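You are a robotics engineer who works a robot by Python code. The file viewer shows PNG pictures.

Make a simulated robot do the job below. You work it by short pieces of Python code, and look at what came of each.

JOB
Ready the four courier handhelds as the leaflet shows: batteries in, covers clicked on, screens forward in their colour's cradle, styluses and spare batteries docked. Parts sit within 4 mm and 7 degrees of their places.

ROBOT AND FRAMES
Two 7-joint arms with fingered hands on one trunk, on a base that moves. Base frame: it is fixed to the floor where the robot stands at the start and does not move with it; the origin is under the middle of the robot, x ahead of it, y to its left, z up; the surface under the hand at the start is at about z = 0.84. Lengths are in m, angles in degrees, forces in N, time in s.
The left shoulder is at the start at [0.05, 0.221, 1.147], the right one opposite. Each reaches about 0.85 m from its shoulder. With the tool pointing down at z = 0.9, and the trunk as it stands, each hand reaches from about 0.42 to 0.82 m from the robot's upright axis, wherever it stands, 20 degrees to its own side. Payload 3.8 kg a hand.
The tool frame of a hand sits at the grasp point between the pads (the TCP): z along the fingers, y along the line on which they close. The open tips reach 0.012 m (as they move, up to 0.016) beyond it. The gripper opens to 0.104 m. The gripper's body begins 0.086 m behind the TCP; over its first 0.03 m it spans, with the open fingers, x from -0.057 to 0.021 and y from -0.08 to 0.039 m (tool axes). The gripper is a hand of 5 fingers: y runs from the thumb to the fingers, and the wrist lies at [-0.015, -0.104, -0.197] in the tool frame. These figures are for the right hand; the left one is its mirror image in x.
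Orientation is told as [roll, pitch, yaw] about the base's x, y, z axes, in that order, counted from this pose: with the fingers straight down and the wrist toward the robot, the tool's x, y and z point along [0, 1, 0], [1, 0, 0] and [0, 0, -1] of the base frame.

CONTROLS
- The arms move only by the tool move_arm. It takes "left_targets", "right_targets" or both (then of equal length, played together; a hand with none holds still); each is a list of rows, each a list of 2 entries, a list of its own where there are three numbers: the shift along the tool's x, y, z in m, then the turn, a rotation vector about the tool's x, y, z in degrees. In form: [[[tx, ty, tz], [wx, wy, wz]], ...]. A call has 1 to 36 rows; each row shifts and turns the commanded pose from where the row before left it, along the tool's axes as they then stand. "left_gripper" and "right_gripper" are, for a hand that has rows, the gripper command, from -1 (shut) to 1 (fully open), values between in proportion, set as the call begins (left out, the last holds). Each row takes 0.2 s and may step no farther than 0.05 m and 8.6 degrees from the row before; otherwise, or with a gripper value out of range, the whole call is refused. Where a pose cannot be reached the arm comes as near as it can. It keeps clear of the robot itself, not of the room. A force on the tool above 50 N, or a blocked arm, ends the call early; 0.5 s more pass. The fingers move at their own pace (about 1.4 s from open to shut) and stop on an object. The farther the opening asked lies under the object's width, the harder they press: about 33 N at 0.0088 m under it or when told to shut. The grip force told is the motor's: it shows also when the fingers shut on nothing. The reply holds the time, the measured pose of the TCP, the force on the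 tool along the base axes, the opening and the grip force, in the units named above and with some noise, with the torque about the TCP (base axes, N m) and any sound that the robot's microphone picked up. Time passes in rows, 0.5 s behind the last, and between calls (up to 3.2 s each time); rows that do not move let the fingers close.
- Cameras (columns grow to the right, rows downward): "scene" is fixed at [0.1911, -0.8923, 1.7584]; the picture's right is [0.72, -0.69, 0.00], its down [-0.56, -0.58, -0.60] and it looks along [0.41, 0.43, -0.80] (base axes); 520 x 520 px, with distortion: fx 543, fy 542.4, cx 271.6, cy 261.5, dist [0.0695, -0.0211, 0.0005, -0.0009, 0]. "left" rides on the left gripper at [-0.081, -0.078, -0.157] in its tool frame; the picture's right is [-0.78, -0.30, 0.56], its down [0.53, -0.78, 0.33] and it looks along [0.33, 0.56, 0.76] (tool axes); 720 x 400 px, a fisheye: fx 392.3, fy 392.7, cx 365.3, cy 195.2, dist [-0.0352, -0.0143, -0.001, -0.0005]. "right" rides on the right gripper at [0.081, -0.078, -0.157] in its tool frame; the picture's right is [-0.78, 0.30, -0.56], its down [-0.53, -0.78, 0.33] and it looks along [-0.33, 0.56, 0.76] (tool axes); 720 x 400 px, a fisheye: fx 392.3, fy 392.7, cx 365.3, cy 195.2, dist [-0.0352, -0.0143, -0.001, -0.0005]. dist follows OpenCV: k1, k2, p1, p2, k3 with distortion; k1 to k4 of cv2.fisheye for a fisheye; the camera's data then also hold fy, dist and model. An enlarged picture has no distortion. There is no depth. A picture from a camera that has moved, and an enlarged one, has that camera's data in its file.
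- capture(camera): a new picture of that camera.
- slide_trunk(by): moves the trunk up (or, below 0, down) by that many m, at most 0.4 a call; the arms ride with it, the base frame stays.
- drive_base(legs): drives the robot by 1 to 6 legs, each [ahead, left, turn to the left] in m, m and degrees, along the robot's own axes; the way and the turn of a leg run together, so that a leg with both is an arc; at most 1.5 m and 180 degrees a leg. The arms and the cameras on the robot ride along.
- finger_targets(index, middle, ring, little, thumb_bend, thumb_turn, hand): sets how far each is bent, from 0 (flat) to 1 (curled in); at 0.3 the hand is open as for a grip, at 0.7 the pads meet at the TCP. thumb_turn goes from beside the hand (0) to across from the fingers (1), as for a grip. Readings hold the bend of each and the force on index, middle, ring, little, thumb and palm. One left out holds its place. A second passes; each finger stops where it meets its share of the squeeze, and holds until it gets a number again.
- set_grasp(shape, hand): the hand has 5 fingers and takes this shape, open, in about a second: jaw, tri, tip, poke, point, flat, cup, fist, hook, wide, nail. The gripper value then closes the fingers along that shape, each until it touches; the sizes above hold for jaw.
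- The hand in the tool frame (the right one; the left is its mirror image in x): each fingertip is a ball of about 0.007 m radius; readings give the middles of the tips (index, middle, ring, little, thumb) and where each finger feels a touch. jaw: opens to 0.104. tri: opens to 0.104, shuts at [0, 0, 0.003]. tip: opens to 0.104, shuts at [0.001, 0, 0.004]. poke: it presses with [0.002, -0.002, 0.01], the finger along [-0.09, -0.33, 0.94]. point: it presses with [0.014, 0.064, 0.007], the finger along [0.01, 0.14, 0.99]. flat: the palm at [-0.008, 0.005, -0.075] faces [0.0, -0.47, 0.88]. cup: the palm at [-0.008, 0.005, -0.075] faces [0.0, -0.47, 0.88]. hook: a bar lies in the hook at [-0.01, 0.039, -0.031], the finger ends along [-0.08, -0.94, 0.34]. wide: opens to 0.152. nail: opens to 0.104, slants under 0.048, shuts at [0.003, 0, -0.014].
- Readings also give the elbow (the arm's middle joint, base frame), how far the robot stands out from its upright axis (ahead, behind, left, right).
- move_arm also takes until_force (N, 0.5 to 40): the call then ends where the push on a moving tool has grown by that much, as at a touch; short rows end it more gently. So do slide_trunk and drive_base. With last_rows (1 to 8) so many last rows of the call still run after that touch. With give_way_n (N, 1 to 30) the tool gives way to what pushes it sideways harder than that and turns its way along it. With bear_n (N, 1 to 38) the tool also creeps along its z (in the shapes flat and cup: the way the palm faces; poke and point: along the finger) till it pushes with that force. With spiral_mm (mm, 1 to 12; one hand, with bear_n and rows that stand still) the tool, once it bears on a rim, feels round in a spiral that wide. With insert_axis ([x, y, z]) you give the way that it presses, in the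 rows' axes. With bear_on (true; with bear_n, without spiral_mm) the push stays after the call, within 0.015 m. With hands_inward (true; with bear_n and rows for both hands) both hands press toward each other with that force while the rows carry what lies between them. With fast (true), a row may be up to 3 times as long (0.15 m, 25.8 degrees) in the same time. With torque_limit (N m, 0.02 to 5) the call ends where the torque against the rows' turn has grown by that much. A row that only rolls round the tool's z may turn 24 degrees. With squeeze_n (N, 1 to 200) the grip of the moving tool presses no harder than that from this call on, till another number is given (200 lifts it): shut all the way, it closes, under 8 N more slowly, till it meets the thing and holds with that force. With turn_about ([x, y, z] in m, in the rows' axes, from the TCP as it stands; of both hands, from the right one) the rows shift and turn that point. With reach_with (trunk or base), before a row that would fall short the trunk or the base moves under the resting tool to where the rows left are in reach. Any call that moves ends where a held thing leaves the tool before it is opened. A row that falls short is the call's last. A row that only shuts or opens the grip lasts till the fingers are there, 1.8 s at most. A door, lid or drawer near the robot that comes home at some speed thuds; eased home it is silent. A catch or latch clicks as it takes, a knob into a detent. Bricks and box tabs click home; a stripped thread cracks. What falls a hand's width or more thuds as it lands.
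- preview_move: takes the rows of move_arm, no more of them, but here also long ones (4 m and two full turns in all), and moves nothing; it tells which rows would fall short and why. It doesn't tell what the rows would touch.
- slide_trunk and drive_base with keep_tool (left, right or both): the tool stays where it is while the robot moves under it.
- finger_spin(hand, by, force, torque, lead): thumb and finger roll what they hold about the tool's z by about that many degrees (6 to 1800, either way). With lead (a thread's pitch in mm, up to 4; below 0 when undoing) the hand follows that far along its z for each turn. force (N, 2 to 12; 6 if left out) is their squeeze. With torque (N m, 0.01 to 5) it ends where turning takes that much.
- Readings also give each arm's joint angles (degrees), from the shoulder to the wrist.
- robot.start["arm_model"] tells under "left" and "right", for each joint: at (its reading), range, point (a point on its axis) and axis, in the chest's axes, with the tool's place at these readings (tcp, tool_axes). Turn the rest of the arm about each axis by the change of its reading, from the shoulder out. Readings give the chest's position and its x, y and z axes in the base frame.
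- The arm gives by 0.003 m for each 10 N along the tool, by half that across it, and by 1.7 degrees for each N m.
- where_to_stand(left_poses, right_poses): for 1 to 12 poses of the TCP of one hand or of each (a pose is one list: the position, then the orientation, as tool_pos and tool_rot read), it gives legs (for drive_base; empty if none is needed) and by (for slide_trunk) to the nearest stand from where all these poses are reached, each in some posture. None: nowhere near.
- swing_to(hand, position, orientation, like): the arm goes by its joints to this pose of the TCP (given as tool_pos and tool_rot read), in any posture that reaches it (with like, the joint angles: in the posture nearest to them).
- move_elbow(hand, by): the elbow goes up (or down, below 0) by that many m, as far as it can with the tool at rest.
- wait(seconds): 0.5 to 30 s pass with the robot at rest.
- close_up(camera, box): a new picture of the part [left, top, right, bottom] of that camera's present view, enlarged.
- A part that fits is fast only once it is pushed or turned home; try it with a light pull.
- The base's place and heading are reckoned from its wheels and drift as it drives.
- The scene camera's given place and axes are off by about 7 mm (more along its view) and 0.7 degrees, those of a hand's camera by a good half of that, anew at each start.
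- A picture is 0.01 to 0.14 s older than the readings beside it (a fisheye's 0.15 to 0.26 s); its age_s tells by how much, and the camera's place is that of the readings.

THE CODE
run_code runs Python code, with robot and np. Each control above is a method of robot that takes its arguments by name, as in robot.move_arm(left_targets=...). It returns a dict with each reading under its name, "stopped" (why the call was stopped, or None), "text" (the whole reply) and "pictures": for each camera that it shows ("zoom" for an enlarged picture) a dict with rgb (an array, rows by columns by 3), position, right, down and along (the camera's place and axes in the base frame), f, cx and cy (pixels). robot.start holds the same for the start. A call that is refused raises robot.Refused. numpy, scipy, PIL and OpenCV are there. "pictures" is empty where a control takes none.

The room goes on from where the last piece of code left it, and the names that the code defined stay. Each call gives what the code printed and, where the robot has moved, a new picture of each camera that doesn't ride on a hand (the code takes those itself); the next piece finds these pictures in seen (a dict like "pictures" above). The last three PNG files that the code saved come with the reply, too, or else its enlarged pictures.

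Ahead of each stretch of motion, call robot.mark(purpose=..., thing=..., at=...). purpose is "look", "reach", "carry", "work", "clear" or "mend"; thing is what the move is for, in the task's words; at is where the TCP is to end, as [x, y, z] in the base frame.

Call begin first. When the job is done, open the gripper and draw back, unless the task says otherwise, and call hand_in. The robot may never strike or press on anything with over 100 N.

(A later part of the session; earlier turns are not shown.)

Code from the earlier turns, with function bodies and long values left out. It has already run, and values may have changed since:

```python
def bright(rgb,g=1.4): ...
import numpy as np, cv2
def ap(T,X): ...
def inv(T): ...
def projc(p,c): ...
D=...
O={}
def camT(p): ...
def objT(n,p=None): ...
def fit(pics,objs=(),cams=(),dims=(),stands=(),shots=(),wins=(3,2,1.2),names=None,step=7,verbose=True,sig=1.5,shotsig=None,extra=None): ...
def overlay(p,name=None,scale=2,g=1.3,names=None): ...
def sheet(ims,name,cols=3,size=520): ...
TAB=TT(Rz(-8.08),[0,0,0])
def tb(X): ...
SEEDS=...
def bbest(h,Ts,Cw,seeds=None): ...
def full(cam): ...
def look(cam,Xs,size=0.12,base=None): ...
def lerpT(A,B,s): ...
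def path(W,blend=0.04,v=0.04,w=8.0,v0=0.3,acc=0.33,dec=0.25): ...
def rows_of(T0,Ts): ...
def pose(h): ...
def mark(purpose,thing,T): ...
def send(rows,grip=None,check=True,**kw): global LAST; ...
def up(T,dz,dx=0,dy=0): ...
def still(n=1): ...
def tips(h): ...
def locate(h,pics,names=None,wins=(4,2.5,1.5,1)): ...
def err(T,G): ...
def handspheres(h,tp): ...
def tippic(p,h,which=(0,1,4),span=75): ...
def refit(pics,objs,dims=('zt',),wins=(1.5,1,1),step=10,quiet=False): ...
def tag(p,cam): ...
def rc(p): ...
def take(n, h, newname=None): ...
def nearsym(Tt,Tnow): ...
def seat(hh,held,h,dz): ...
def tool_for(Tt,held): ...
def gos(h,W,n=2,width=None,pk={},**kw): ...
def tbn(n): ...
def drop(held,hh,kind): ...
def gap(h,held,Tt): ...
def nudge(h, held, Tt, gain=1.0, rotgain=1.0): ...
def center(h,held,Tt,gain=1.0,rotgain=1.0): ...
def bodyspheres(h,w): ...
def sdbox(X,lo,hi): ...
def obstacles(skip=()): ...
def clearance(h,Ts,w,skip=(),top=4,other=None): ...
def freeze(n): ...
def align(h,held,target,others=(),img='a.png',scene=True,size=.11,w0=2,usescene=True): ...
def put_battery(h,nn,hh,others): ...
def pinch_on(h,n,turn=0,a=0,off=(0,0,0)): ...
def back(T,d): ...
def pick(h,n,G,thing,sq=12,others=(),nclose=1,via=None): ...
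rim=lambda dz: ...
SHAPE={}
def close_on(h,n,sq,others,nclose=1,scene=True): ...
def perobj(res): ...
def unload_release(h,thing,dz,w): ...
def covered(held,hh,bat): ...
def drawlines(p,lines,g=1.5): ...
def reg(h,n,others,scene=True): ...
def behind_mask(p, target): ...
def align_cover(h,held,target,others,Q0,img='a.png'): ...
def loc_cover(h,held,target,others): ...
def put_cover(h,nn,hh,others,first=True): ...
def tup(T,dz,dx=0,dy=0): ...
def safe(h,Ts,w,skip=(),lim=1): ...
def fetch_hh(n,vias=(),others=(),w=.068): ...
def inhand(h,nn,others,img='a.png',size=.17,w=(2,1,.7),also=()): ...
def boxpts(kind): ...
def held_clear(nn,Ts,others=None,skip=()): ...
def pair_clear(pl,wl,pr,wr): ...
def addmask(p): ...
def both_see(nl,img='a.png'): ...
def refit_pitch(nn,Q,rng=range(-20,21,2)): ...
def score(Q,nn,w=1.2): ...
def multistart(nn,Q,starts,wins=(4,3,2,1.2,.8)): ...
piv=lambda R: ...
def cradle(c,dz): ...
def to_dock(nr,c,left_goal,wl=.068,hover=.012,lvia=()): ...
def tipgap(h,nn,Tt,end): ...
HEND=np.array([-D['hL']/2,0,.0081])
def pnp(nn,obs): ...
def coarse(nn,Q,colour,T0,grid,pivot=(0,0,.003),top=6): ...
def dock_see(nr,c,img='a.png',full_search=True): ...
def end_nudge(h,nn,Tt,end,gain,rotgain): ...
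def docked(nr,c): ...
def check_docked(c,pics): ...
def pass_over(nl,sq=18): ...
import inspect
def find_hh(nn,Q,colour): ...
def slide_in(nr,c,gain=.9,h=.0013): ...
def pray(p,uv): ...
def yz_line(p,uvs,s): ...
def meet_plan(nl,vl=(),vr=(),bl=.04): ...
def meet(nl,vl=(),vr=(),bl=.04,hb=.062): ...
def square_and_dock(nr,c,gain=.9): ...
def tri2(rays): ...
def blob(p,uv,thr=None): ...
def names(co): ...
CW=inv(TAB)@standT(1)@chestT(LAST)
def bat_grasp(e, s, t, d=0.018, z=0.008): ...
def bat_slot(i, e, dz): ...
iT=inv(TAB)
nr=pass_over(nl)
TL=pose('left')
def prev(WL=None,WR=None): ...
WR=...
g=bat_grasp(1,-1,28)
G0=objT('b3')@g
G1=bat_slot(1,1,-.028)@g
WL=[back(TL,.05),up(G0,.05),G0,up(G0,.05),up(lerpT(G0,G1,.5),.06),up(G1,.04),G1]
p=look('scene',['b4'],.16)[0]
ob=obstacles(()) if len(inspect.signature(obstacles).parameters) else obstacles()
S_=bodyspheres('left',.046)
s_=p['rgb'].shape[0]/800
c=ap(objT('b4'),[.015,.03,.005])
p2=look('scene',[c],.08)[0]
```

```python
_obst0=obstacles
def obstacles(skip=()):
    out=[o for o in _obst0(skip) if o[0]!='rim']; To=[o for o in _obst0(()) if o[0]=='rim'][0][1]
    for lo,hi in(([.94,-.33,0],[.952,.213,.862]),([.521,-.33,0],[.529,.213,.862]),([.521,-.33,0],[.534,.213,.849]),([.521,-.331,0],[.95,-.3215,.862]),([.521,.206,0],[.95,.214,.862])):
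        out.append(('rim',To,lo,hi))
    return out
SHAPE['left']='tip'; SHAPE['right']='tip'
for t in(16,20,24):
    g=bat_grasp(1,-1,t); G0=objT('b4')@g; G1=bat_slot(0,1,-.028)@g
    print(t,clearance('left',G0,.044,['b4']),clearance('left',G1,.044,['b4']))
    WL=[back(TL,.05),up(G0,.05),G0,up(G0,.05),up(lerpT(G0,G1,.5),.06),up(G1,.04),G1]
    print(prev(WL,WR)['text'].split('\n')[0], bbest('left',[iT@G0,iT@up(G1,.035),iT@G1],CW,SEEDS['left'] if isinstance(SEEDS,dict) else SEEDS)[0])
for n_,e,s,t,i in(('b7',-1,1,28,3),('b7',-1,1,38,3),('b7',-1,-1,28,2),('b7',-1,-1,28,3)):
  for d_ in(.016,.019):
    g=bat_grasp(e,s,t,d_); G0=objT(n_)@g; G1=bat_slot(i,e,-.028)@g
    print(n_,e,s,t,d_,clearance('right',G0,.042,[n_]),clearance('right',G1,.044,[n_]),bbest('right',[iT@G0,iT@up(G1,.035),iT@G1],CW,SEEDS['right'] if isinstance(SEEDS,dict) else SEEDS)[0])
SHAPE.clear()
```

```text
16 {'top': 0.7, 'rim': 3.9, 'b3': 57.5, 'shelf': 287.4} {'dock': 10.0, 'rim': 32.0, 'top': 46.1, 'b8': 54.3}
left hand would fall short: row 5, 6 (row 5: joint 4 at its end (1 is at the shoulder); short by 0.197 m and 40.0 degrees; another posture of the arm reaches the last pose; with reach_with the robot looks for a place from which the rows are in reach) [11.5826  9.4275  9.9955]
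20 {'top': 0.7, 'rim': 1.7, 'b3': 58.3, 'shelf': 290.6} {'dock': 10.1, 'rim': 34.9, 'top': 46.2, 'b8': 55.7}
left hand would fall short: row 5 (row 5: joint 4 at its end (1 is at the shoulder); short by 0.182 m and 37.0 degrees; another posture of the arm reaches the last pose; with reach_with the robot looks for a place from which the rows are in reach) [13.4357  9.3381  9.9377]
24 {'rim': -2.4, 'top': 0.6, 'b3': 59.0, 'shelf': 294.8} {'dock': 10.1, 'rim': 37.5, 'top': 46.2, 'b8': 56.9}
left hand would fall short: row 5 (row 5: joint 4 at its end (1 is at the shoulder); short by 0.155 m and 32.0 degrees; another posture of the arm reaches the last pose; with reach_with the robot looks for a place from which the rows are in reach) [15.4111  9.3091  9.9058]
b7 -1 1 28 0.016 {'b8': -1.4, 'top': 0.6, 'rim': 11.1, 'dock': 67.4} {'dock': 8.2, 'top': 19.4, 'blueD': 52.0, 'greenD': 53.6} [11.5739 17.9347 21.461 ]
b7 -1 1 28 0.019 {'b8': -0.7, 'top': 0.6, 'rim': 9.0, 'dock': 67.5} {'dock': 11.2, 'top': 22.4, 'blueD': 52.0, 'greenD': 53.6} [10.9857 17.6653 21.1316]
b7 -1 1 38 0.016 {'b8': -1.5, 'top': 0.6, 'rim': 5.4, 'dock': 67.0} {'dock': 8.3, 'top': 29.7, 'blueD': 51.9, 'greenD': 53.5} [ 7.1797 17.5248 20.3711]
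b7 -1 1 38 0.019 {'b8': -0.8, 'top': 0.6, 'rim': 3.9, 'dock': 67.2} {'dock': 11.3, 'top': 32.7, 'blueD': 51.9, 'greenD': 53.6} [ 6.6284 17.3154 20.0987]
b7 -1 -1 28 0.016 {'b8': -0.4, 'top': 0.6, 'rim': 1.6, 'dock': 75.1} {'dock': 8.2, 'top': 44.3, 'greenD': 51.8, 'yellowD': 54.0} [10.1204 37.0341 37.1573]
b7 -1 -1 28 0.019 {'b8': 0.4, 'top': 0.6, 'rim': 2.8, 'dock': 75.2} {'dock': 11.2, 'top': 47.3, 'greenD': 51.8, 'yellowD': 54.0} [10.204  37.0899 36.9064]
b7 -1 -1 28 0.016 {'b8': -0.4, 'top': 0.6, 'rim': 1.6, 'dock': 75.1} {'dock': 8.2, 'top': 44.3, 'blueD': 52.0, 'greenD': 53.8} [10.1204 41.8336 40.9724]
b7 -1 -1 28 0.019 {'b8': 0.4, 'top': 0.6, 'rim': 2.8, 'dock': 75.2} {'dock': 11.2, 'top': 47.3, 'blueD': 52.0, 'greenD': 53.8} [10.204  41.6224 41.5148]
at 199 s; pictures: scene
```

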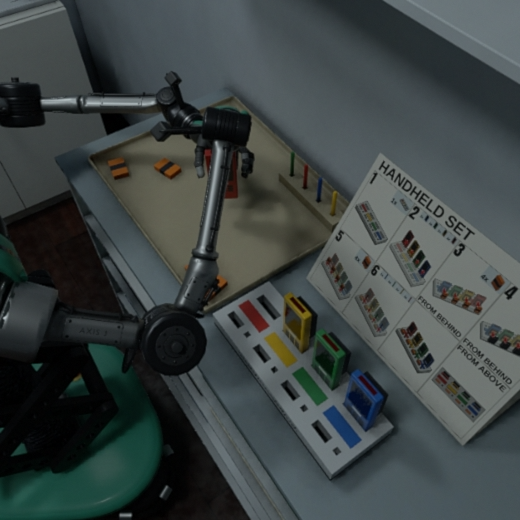

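```python
g4=bat_grasp(1,-1,20); G0=objT('b4')@g4; G1=bat_slot(0,1,-.028)@g4
def via(Ta,Tb,s,p): M_=lerpT(Ta,Tb,s); M_[:3,3]=ap(TAB,p); return M_
ok=None
for p1,s1,p2,s2 in(([.63,.0,.93],.2,[.63,-.22,.95],.65),([.66,-.02,.94],.25,[.63,-.25,.96],.7),([.62,-.10,.94],.3,[.59,-.3,.96],.75)):
    WL=[back(TL,.05),up(G0,.05),G0,up(G0,.04),via(G0,G1,s1,p1),via(G0,G1,s2,p2),up(G1,.05),G1]
    tx=prev(WL,WR)['text'].split('\n')[0]; print(p1,tx)
    if 'every row' in tx and ok is None: ok=(p1,s1,p2,s2)
if ok:
    r=to_dock(nr,'red',[up(G0,.085),up(G0,.045)],hover=.006)
    d,a=dock_see(nr,'red')
```

```text
[0.63, 0.0, 0.93] every row is in reach
[0.66, -0.02, 0.94] every row is in reach
[0.62, -0.1, 0.94] every row is in reach
16 13 {'dock': 6.0, 'yellowD': 27.6, 'top': 42.1, 'rim': 48.6} 51.0 {'rim': 27.9, 'b4': 36.5, 'top': 41.8, 'b3': 58.3} {'yellowD': 45.6, 'shelf': 51.3, 'greenD': 102.8, 'dock': 130.6}
t=202.9 stopped=None
 left pos [0.5913, 0.0771, 0.8993] rot [-19.7, -0.2, -20.0] F [-0.1, 0.4, 0.4] tq [0.02, -0.02, 0.02] w 0.0721 grip 0.1 ff [0.0, 0.0, 0.0, 0.0, 0.0, 0.0] q [58, 99, -67, 134, 78, -33, 38]
 right pos [0.5663, -0.4855, 1.0245] rot [0.6, -1.5, -6.7] F [-0.3, -0.8, -1.3] tq [0.0, 0.01, -0.02] w 0.0100 grip 18.4 ff [8.0, 8.1, 0.0, 0.1, 16.0, 0.0] q [38, 67, -9, 122, 64, -86, 30]
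 # right_touch: [[0.0077, 0.0058, 0.0044], [-0.0083, 0.0065, 0.0038], -, -, [-0.0004, -0.0096, 0.0015]]
 # left joints allow a turn about the tool's z of: [0.0, -130.0]
 # right joints allow a turn about the tool's z of: [150.0, -190.0]
n 665 median px 0.19 mm 0.05
shot [ 0.84  0.27 -0.71] [ 0.028  0.134 -0.021] vis-read [ 0.25 -1.64 -0.16]
coarse [ 0.     -0.0015  0.001   2.      0.      0.    ] [74. 72. 72. 71.]
[172, 172, 172, 172, 172]
n 209 median px 0.39 mm 0.11
{('right', 'redr'): (122, 0.07), ('scene', 'redr'): (87, 0.16)}
in hand vs plan (array([ 0.82, -3.95,  1.4 ]), array([ 2.08, -0.18,  1.14]))
change in hand (array([ 0.07, -0.33,  0.99]), array([ 0.45,  0.4 , -0.33]))
end off mm [-3.11 -0.62  6.85] tilt deg [0.36 0.54 0.24]
at 203 s; pictures: scene, a.png
```

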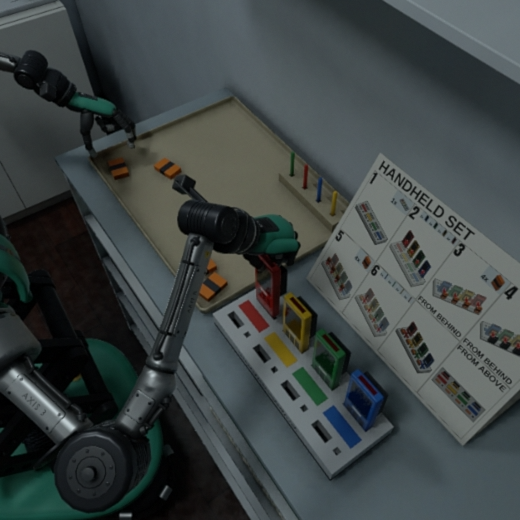

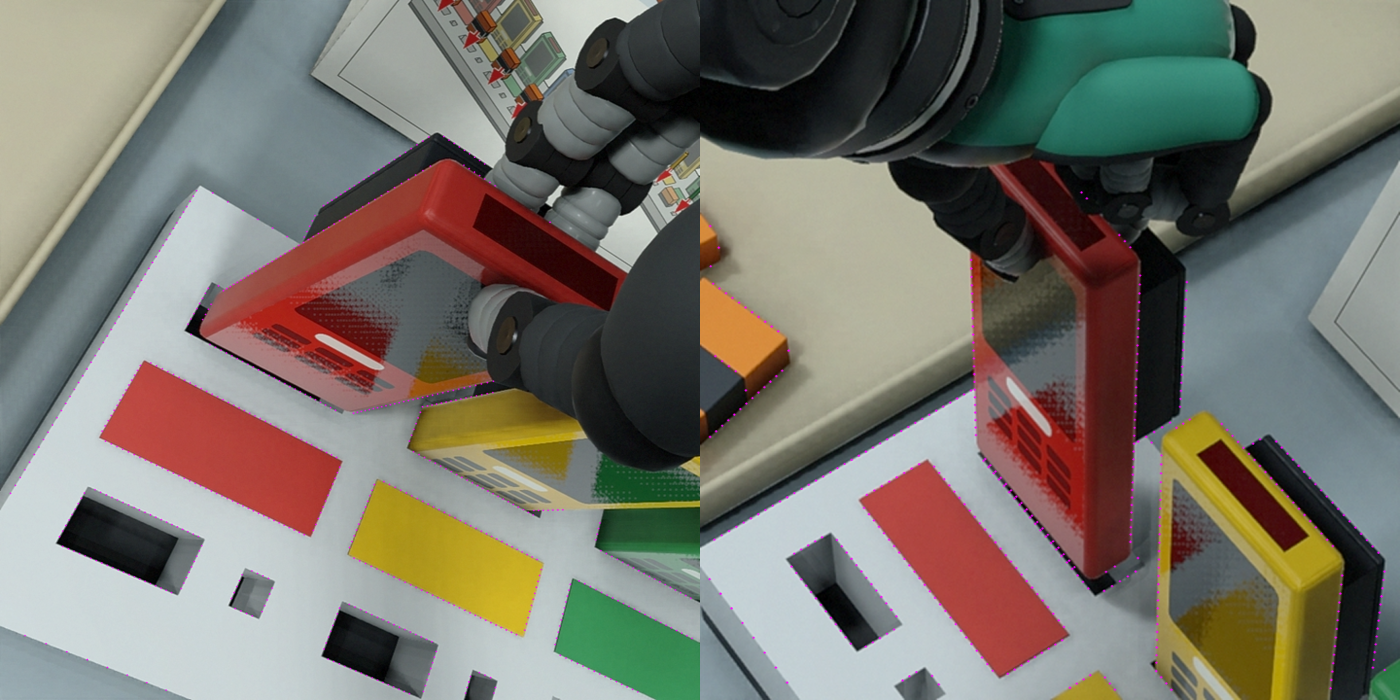

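```python
def pill(nn):
    Tw=pose('right')@O[nn]['T'] if O[nn].get('parent') else objT(nn); c=ap(Tw,[-.0156,0,0]); f=full('right'); dT=objT('dock')
    P=look('right',[ap(dT,[0,dy,0]) for dy in(-.04,.04,.12)],.13,f)
    for p in P: p['skip']=[n for n in p['objs'] if n!='dock']
    locate('right',P); Tw=pose('right')@O[nn]['T'] if O[nn].get('parent') else objT(nn); c=ap(Tw,[-.0156,0,0])
    ends=[]
    for cam,s in(('right',.05),('scene',.06)):
        p=(look(cam,[c],s,f) if cam=='right' else look(cam,[c],s))[0]
        uv=projc(p,ap(inv(camT(p)),[c]))[0]; im=p['rgb'].astype(float); k=int(im.shape[0]/45); u,v=uv.round().astype(int)
        w=cv2.blur(im.min(2),(3,3))[v-k:v+k+1,u-k:u+k+1]; j=np.unravel_index(w.argmax(),w.shape)
        e0,e1,n=blob(p,(np.array([u-k+j[1],v-k+j[0]])+.5)*640/im.shape[0]); ends.append((p,e0,e1,n))
    X=[tri2([pray(e[0],e[i]) for e in ends]) for i in(1,2)]; m=(X[0][0]+X[1][0])/2
    print('pill len',round(1000*np.linalg.norm(X[0][0]-X[1][0]),1),[e[3] for e in ends],X[0][1],X[1][1],'pill-model',(TAB[:3,:3].T@(m-c)*1000).round(2))
    return m-c
dp_=pill(nr); pill('yellowD')
```

```text
n 1234 median px 0.37 mm 0.08
shot [ 1.39  0.69 -1.08] [0.114 0.07  0.057] vis-read [ 0.04 -1.81  0.19]
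pill len 21.7 [3871, 420] [np.float64(0.04), np.float64(0.04)] [np.float64(0.36), np.float64(0.36)] pill-model [ 0.03 -0.15  0.51]
n 1230 median px 0.38 mm 0.08
shot [ 1.61  0.87 -1.1 ] [0.147 0.031 0.067] vis-read [-0.  -1.9  0.2]
pill len 22.0 [2021, 464] [np.float64(0.16), np.float64(0.16)] [np.float64(0.23), np.float64(0.23)] pill-model [-0.16  0.04 -0.26]
at 203 s; pictures: 1175_zoom.png, 1176_zoom.png, 1178_zoom.png
```

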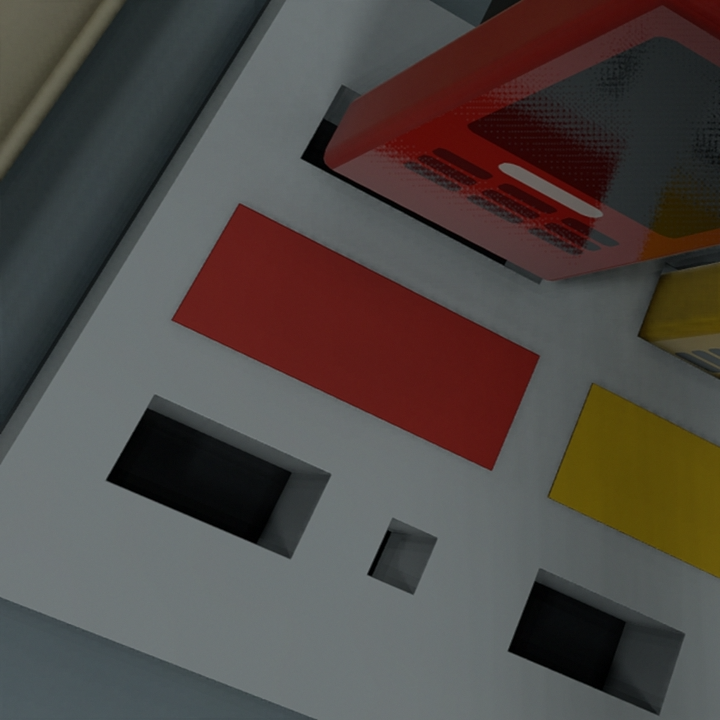

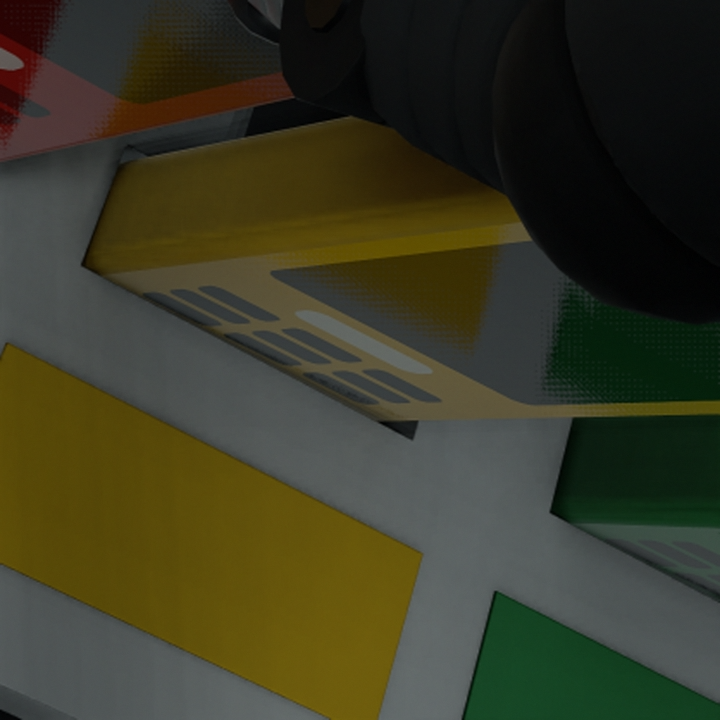

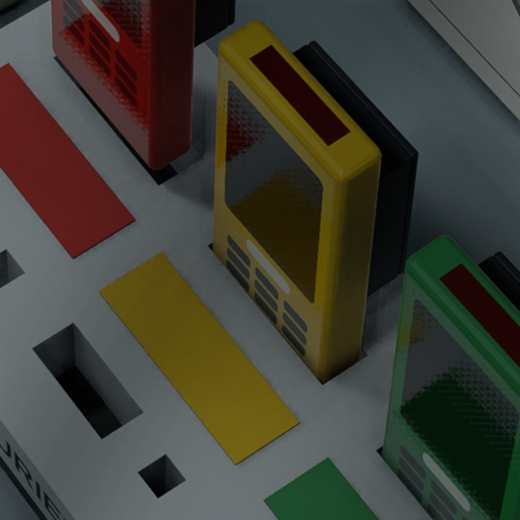

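```python
T0=pose('right'); G=end_nudge('right',nr,cradle('red',.0013),HEND,.85,.5)
r=send({'right':rows_of(T0,[lerpT(T0,G,.6),G])+still(2)},check=False)
d,a=dock_see(nr,'red'); dp_=pill(nr)
```

```text
t=203.8 stopped=None
 right pos [0.569, -0.4868, 1.0195] rot [0.3, -1.8, -6.7] F [-0.4, 0.1, -2.1] tq [0.0, 0.04, 0.0] w 0.0100 grip 18.4 ff [7.9, 8.1, 0.0, 0.0, 16.0, 0.0] q [37, 67, -9, 122, 62, -85, 30]
 # left_mean force: [-0.57, -0.01, 0.04]
 # right_mean force: [0.26, -0.15, -2.56]
 # right_touch: [[0.0077, 0.0062, 0.0039], [-0.0094, 0.0065, 0.0044], -, -, [0.0007, -0.0108, 0.0015]]
 # right joints allow a turn about the tool's z of: [150.0, -190.0]
n 650 median px 0.16 mm 0.04
shot [-0.24  0.16 -1.09] [ 0.041 -0.073 -0.075] vis-read [ 0.01  0.61 -0.67]
coarse [ 0.     -0.0015  0.001   2.      0.      0.    ] [74. 73. 73. 70.]
[172, 172, 140, 140, 140]
n 209 median px 0.45 mm 0.13
{('right', 'redr'): (123, 0.1), ('scene', 'redr'): (86, 0.3)}
in hand vs plan (array([ 0.74, -3.8 ,  0.92]), array([ 1.63, -0.41,  0.89]))
change in hand (array([-0.08,  0.15, -0.48]), array([-0.45, -0.22, -0.26]))
end off mm [ 0.6  -0.31  1.86] tilt deg [-0.14 -0.21  0.48]
n 907 median px 0.31 mm 0.07
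shot [ 0.02  0.55 -1.13] [ 0.119 -0.121 -0.03 ] vis-read [-0.06  0.49 -0.68]
pill len 21.6 [3882, 406] [np.float64(0.07), np.float64(0.07)] [np.float64(0.41), np.float64(0.41)] pill-model [-0.25 -0.09 -0.32]
at 204 s; pictures: scene, a.png
```

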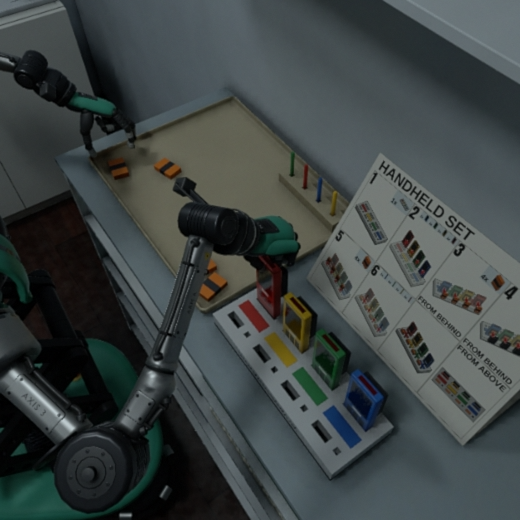

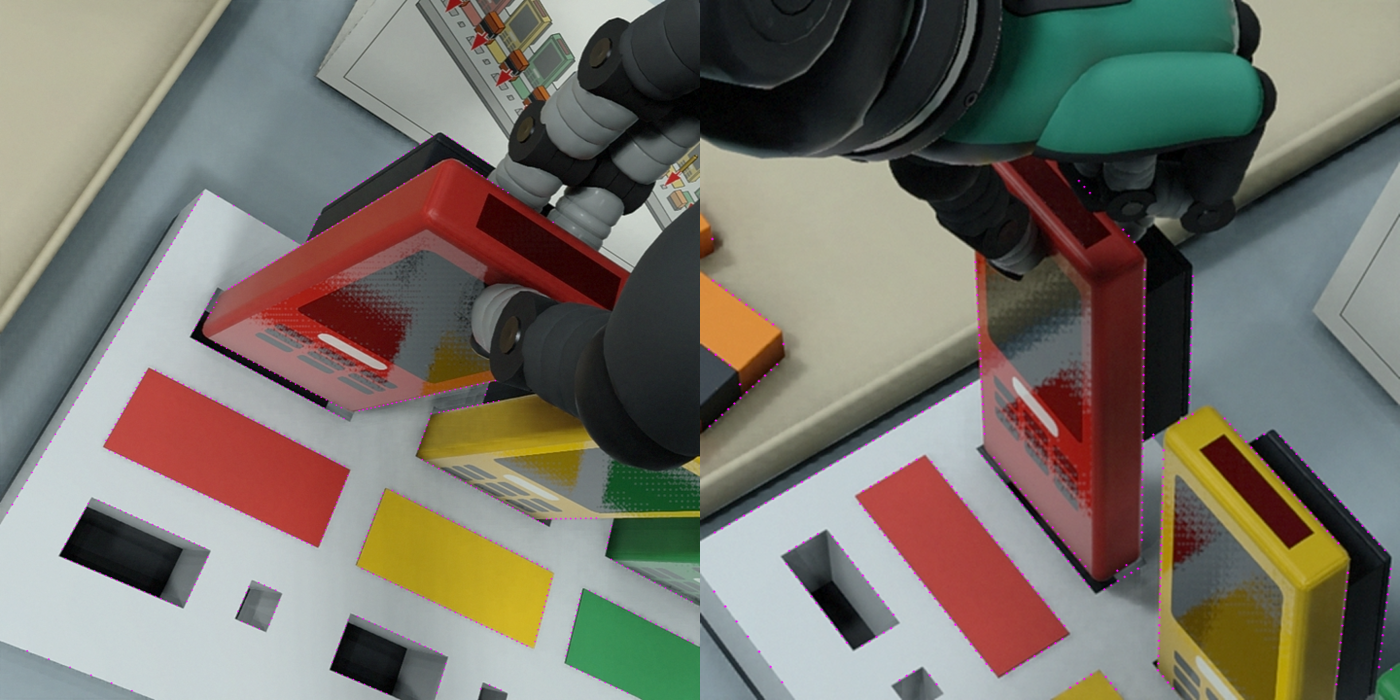

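```python
T0=pose('right'); G=tup(T0,-.0006,-.0004,.0004)
mark('carry','red handheld into its cradle',up(G,-.029))
r=send({'right':rows_of(T0,[G]+[up(G,-d_) for d_ in(.0015,.004,.007,.012,.017,.022,.026,.029,.032,.035)])+still(1)},until_force=5)
d,a=dock_see(nr,'red',full_search=False)
```

```text
t=206.6 stopped=stopped in row 12 (right hand): the force on the tool changed by as much as was asked; the commanded pose now lies on the row's line, as far along as the tool got
 right pos [0.5693, -0.4848, 0.9908] rot [0.3, -1.8, -6.7] F [-1.0, -0.2, -0.3] tq [0.02, 0.0, -0.03] w 0.0100 grip 18.2 ff [8.0, 8.1, 0.0, 0.0, 16.2, 0.0] q [30, 68, -8, 124, 60, -80, 31]
 # right_touch: [[0.0073, 0.0055, 0.0038], [-0.0088, 0.0062, 0.0035], -, -, [0.0003, -0.0097, 0.0014]]
 # right joints allow a turn about the tool's z of: [140.0, -190.0]
 # stopped in row 12 (right hand): the force on the tool changed by as much as was asked; the commanded pose now lies on the row's line, as far along as the tool got
n 645 median px 0.19 mm 0.05
shot [0.14 0.76 0.47] [0.072 0.08  0.06 ] vis-read [-0.39 -0.42 -1.51]
n 137 median px 0.27 mm 0.08
{('right', 'redr'): (87, 0.06), ('scene', 'redr'): (50, 0.15)}
change in hand (array([-0.34, -0.13,  0.3 ]), array([ 0.46,  0.01, -0.29]))
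end off mm [ -0.23   0.44 -28.06] tilt deg [-0.1   0.21  0.75]
at 207 s; pictures: scene, a.png
```

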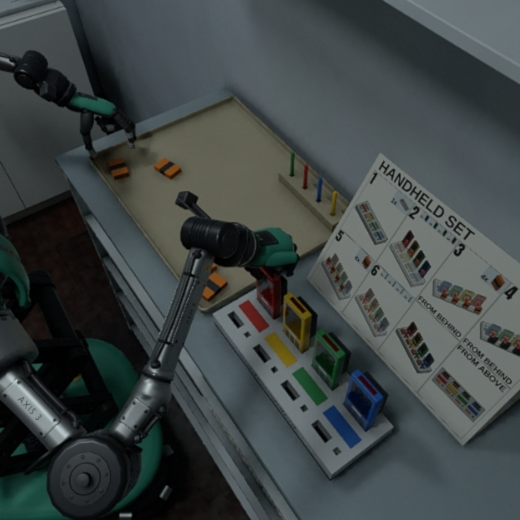

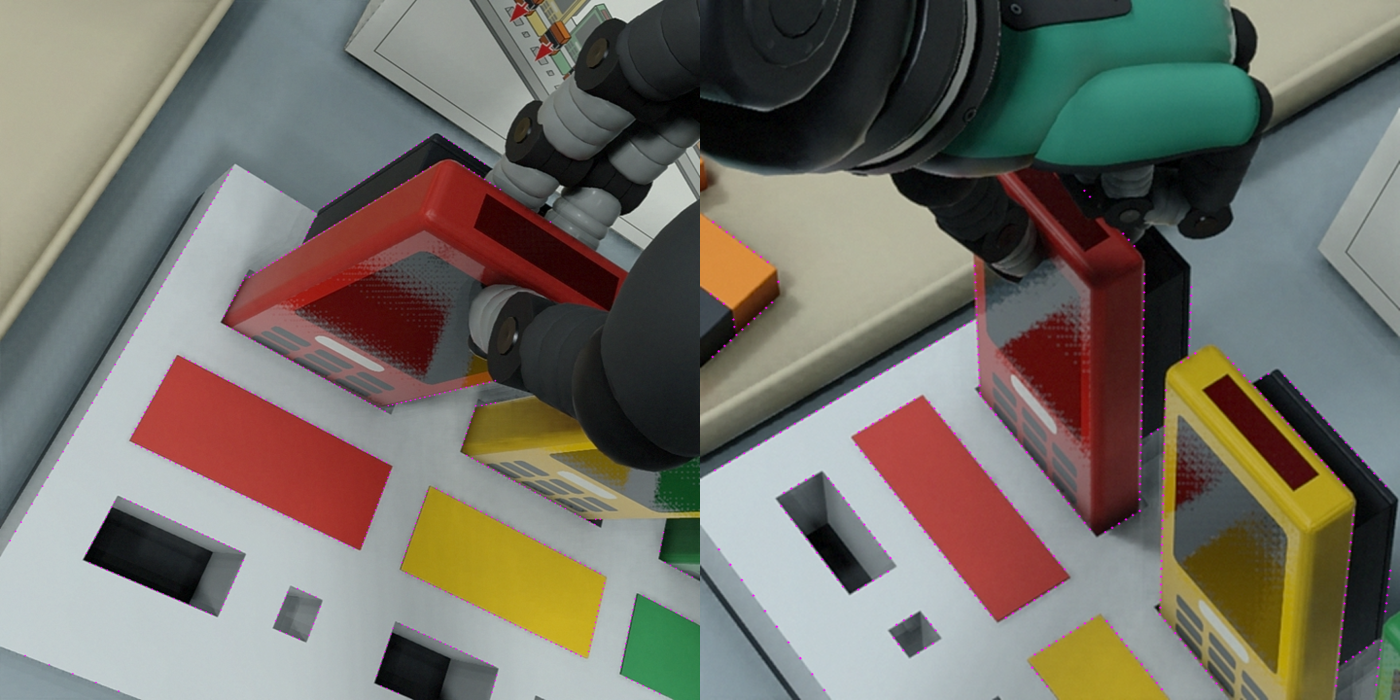

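```python
mark('reach','spare battery',G0)
r=robot.set_grasp(shape='tip',hand='left'); LAST=r
print(tips('left').round(4), r['left_width'])
f=full('left'); P=look('left',['b4','b3'],.12,f); T=locate('left',P); print(err(T,G0))
WL=[G0,up(G0,.04),via(G0,G1,.2,[.63,0,.93]),via(G0,G1,.65,[.63,-.22,.95]),up(G1,.05),G1]
print(prev(WL,[up(pose('right'),.046)])['text'].split('\n')[0])
sheet([overlay(p,g=1.5) for p in P[:1]+look('scene',['b4'],.2)],'a.png',2,700)
```

```text
[[-0.0004  0.0575  0.0026]
 [ 0.0086 -0.0031 -0.045 ]
 [ 0.0249 -0.0072 -0.0545]
 [ 0.0362 -0.0094 -0.062 ]
 [ 0.0004 -0.0586  0.0024]] 0.0933
n 358 median px 0.20 mm 0.04
shot [-0.76  0.11  0.55] [ 0.083 -0.062  0.034] vis-read [1.16 0.72 0.95]
(array([ 0.09, -0.07, 44.8 ]), array([ 0.17, -0.34,  0.14]))
every row is in reach
at 209 s; pictures: scene, a.png
```

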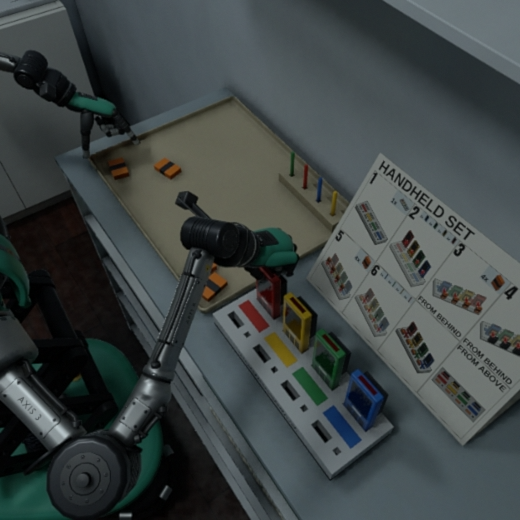

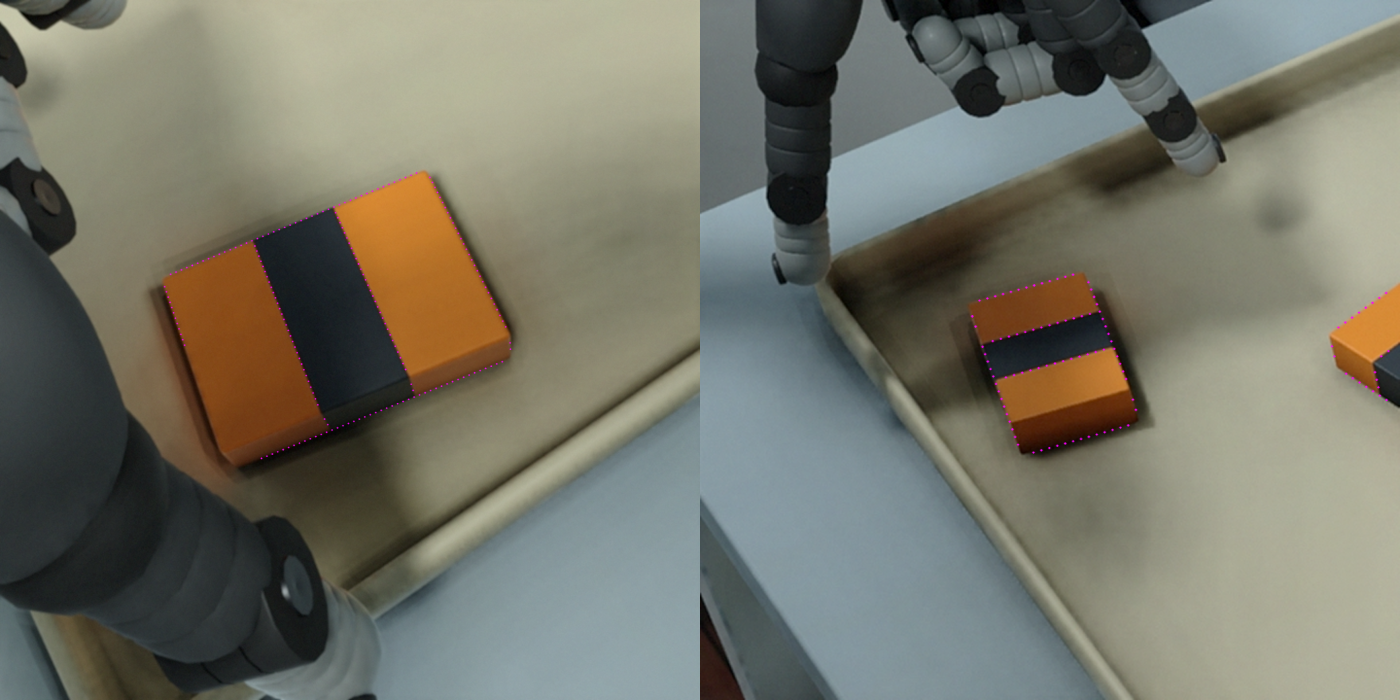

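```python
TL=pose('left'); TR=pose('right'); G0=objT('b4')@g4
docked(nr,'red')
pr=[TR,TR,up(TR,.008),up(TR,.02),up(TR,.033),up(TR,.042),up(TR,.046),up(TR,.046)]
pl=[lerpT(TL,G0,s) for s in(.04,.15,.33,.55,.75,.9,.975,1)]
print(clearance('right',pr,.042,['redD']))
mark('reach','spare battery',G0)
r=send({'left':rows_of(TL,pl),'right':rows_of(TR,pr)},{'left':.045,'right':.042})
print(tips('left').round(4))
f=full('left'); P=look('left',['b4','b3'],.12,f); T=locate('left',P); print(err(T,G0))
print('tips in battery frame',ap(inv(objT('b4'))@T,tips('left')[[0,4]]).round(4))
sheet([overlay(p,g=1.5) for p in P[:1]+look('scene',['b4'],.14)],'a.png',2,700)
```

```text
{'yellowD': 21.5, 'greenD': 90.9, 'dock': 98.5, 'rim': 132.0}
t=211.1 stopped=None
 left pos [0.5921, 0.0768, 0.8571] rot [-20.2, 0.1, -20.1] F [0.6, 1.2, 5.8] tq [0.03, 0.16, -0.04] w 0.0443 grip 0.0 ff [0.3, 0.0, 0.1, 0.0, 5.2, 0.0] q [54, 96, -70, 131, 71, -28, 40]
 right pos [0.5691, -0.4864, 1.035] rot [0.3, -1.9, -6.7] F [1.1, -0.4, -0.8] tq [0.01, 0.01, 0.0] w 0.0431 grip 0.0 ff [0.0, 0.1, 0.0, 0.0, 0.1, 0.1] q [41, 66, -10, 122, 64, -88, 30]
 # left_touch: [[0.005, 0.0307, 0.0106], -, -, -, [0.005, -0.0329, 0.0108]]
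 # left joints allow a turn about the tool's z of: [0.0, -130.0]
 # right joints allow a turn about the tool's z of: [150.0, -190.0]
[[ 0.0002  0.0283  0.0041]
 [ 0.0083 -0.0039 -0.0468]
 [ 0.0249 -0.0072 -0.0545]
 [ 0.0354 -0.0085 -0.0613]
 [-0.0004 -0.0302  0.0031]]
n 338 median px 0.23 mm 0.04
shot [-1.39  0.3   0.23] [ 0.049 -0.026  0.027] vis-read [0.15 0.95 0.19]
(array([ 0.18, -0.05,  1.64]), array([-0.18,  0.02,  0.04]))
tips in battery frame [[ 0.0181 -0.0285  0.0092]
 [ 0.0178  0.03    0.0103]]
at 211 s; pictures: scene, a.png
```

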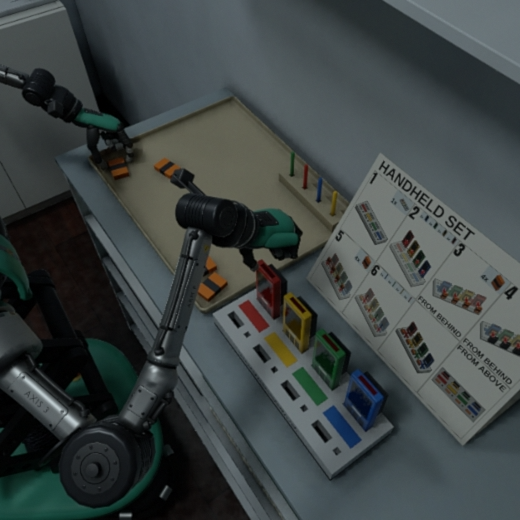

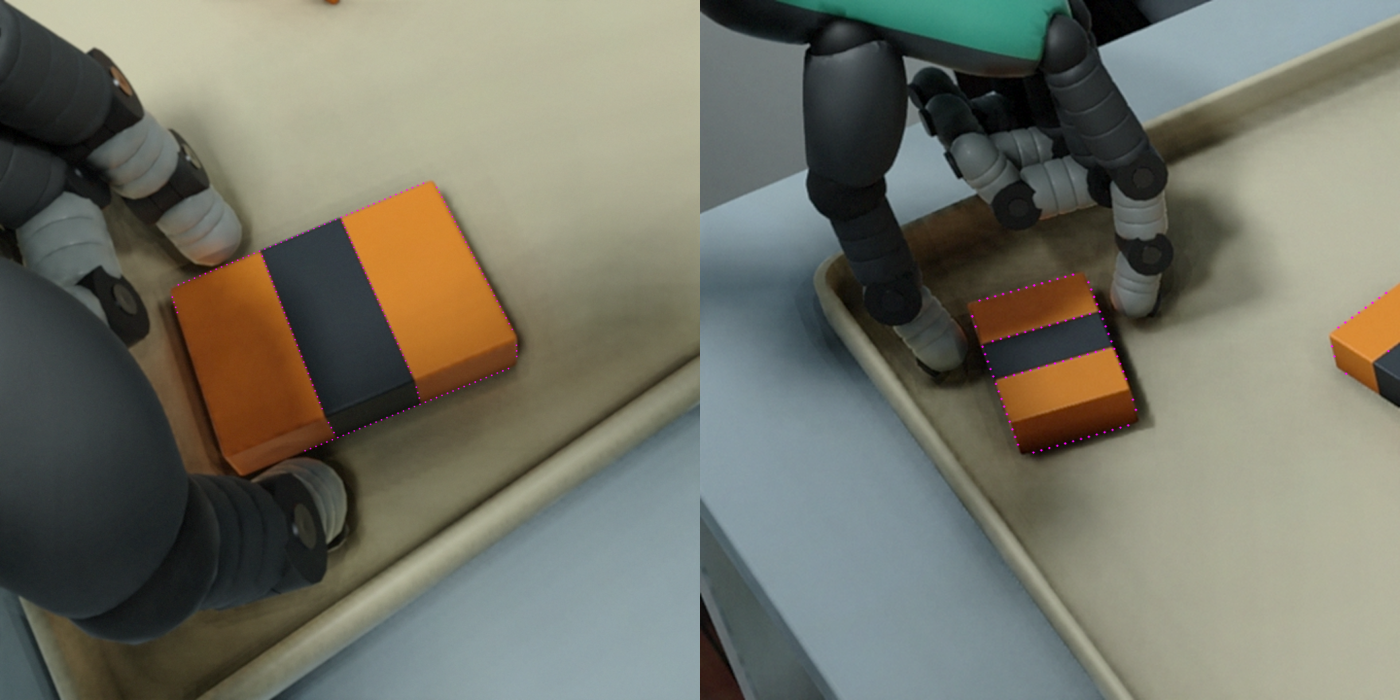

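```python
T0=pose('left')
r=send({'left':rows_of(T0,[up(T0,.0015)])+still(1)},{'left':0.0},check=False,squeeze_n=14)
f=full('left'); P=look('left',['b4','b3'],.11,f)
for p in P: p['skip']=['b4']
print(len(P),[p['objs'] for p in P])
locate('left',P); nb=take('b4','left'); Q=look('left',[nb],.1,f)+look('scene',[nb],.11)
res=fit(Q,objs=[nb],names=[nb],wins=(3,2,1,.7)); perobj(res); print('moved',err(pose('left')@O[nb]['T'],objT('b4')))
print('tips in battery frame',ap(inv(O[nb]['T']),tips('left')[[0,4]]).round(4))
sheet([overlay(p,g=1.5) for p in Q],'a.png',2,700)
```

```text
t=212.0 stopped=None
 left pos [0.5916, 0.0772, 0.8576] rot [-20.2, 0.0, -20.1] F [-0.2, -0.9, 2.4] tq [0.03, 0.02, -0.01] w 0.0295 grip 12.5 ff [2.5, 0.0, 0.0, 0.1, 2.5, 0.1] q [54, 96, -70, 131, 71, -28, 40]
 # left_touch: [[0.0022, 0.02, 0.007], -, -, -, [0.0022, -0.0216, 0.0072]]
 # left joints allow a turn about the tool's z of: [0.0, -130.0]
2 [['b3', 'b4', 'b7', 'b8', 'dock', 'rack', 'blueD', 'greenD', 'yellowD', 'redD'], ['b3', 'b4', 'b7', 'b8', 'dock', 'rack', 'blueD', 'greenD', 'yellowD', 'redD']]
n 202 median px 0.23 mm 0.04
shot [-0.53  0.05  1.03] [-0.071 -0.03  -0.022] vis-read [ 0.33  0.71 -0.01]
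n 236 median px 0.16 mm 0.03
{('left', 'b4h'): (172, 0.02), ('scene', 'b4h'): (64, 0.09)}
moved (array([-0.34, -0.01,  0.23]), array([0.12, 0.1 , 0.25]))
tips in battery frame [[ 0.0173 -0.0228  0.0092]
 [ 0.0186  0.025   0.0105]]
at 212 s; pictures: scene, a.png
```

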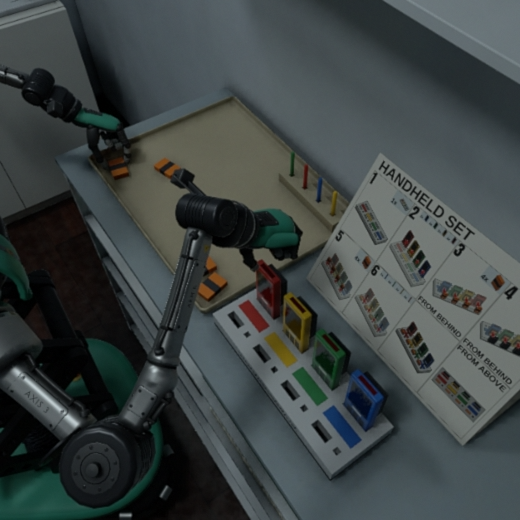

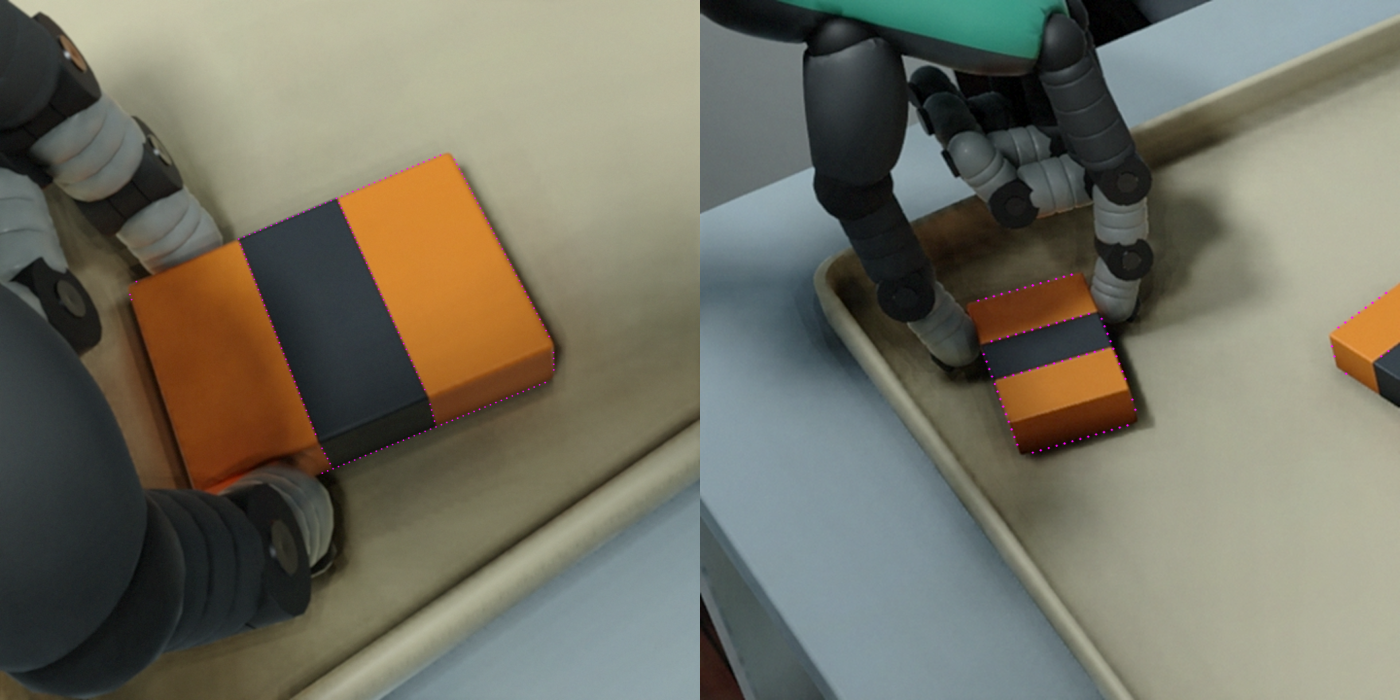

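```python
rc_=robot.capture(camera='left'); print({k:v for k,v in rc_.items() if k.startswith('left') and ('force' in k or 'width' in k or 'touch' in k)}); print(rc_['text'][:300])
TL=pose('left'); Gh=bat_slot(0,1,.007)@inv(O[nb]['T'])
pl=path([TL,up(TL,.045),via(TL,Gh,.2,[.63,0,.935]),via(TL,Gh,.68,[.625,-.22,.965]),up(Gh,.03),Gh],blend=[.025,.08,.08,.025],w=7)
print(len(pl),clearance('left',pl[3:],.036,other=('right',pose('right'),.043)),held_clear(nb,pl[2:],('right',[pose('right')]*len(pl[2:]),.043)),pair_clear(pl,.036,[pose('right')]*len(pl),.043))
print(robot.preview_move(left_targets=rows_of(TL,pl))['text'].split('\n')[0])
```

```text
{}
taken
22 {'redD': 30.4, 'hand': 33.2, 'dock': 45.2, 'b3': 53.5} {'dock': 7.0, 'redD': 34.8, 'rim': 42.2, 'top': 43.1} 33.2
every row is in reach
at 212 s; pictures: scene
```

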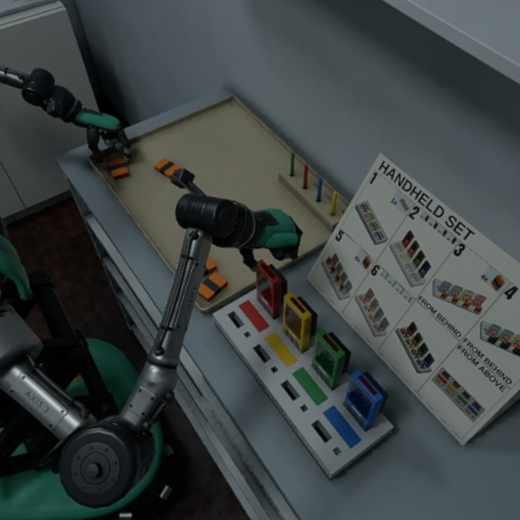

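```python
mark('carry','spare battery into the dock',up(Gh,-.035))
r=send({'left':still(2)+rows_of(TL,pl)+still(2)})
f=full('left'); Q=look('left',[nb],.13,f)+look('scene',[nb],.13)+look('right',[nb],.13)
sheet([overlay(p,g=1.5) for p in Q],'a.png',3,560)
```

```text
t=217.5 stopped=None
 left pos [0.4922, -0.4642, 0.931] rot [69.5, 0.2, -98.6] F [0.2, -0.6, -1.6] tq [0.03, -0.01, 0.02] w 0.0324 grip 5.9 ff [5.7, 0.1, 0.0, 0.0, 5.8, 0.1] q [68, -14, -95, 91, -10, -71, 3]
 # left_mean force: [-0.05, 0.13, -0.64]
 # left_touch: [[0.0002, 0.0183, 0.0037], -, -, -, [-0.0003, -0.0189, 0.0035]]
 # right_mean force: [0.09, -0.39, 0.02]
 # left joints allow a turn about the tool's z of: [50.0, -40.0]
at 218 s; pictures: scene, a.png
```

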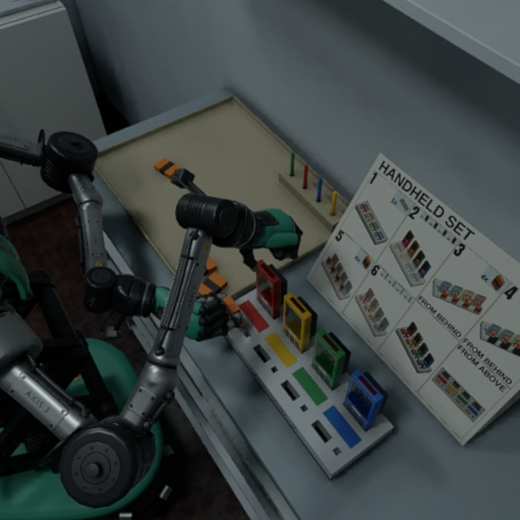

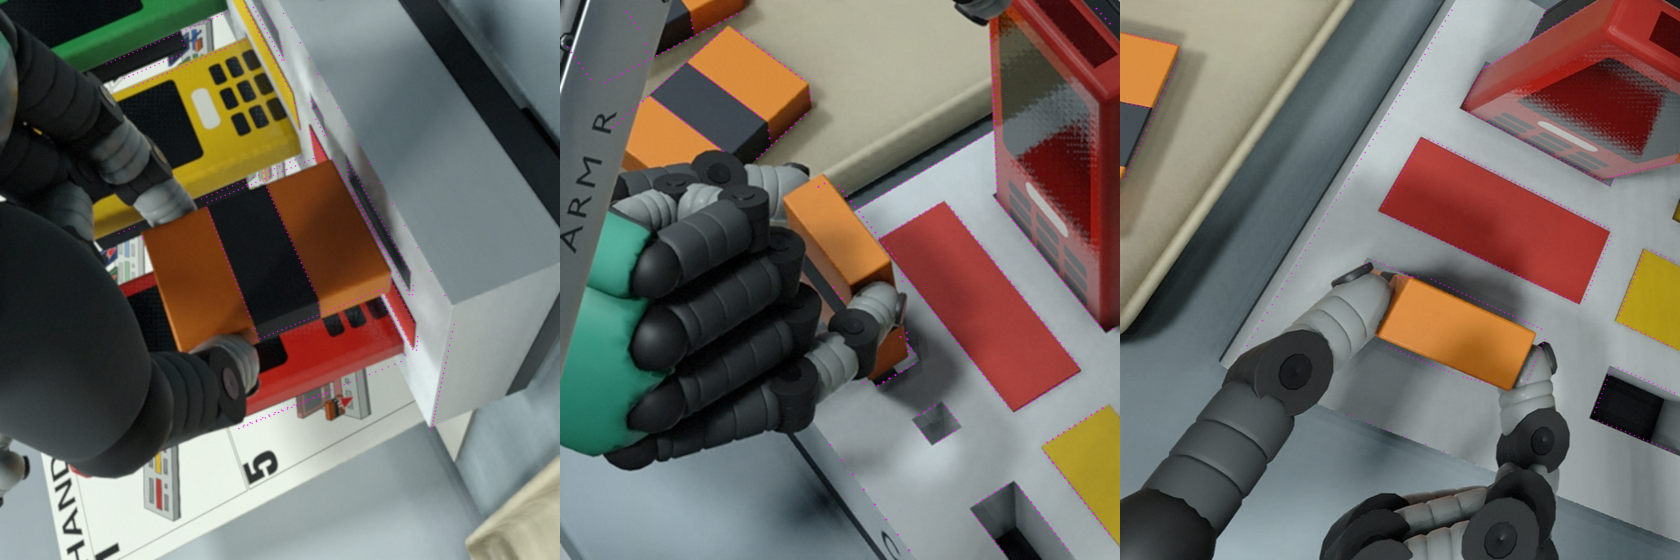

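```python
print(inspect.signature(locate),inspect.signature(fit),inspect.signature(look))
dT=objT('dock'); DK=lambda x,y,z=0: ap(objT('dock'),[x,y,z])
f=full('right'); P=look('right',[DK(0,dy) for dy in(0,.08,.14)],.13,f)
for p in P: p['skip']=[n for n in p['objs'] if n!='dock']
locate('right',P)
fl=full('left'); Ql=look('left',[nb],.1,fl); T1=O[nb]['T'].copy()
res=fit(Ql,objs=[nb],names=[nb],wins=(3,2,1,.7)); perobj(res); print('slip',err(O[nb]['T'],T1))
Pl=look('left',[DK(-.05,.15),DK(0,.05,.03),DK(0,-.05,.03)],.14,fl)
for p in Pl: p['skip']=[nb]
for w_ in((8,6,4,2,1),):
    try: locate('left',Pl,wins=w_)
    except TypeError as e: print(e); locate('left',Pl)
for p in Pl: p['skip']=[]
Q=look('scene',[nb],.1)+look('right',[nb],.1,f)
sheet([overlay(p,g=1.5) for p in Ql+Pl[:1]+Q],'a.png',2,700)
BEND=np.array([-D['bL']/2,0,D['bH']/2])
tipgap('left',nb,bat_slot(0,1,0),BEND)
```

```text
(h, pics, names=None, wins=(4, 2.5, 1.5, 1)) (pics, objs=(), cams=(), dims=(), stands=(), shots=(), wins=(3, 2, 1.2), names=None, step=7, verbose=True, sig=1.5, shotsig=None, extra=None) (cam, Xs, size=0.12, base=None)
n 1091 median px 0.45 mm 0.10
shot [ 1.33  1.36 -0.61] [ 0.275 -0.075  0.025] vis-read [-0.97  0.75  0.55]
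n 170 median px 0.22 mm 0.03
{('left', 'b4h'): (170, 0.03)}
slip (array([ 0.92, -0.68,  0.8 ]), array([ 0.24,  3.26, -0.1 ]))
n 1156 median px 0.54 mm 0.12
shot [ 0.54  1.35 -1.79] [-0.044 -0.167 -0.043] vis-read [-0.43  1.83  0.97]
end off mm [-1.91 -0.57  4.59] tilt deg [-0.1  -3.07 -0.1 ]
at 218 s; pictures: a.png
```

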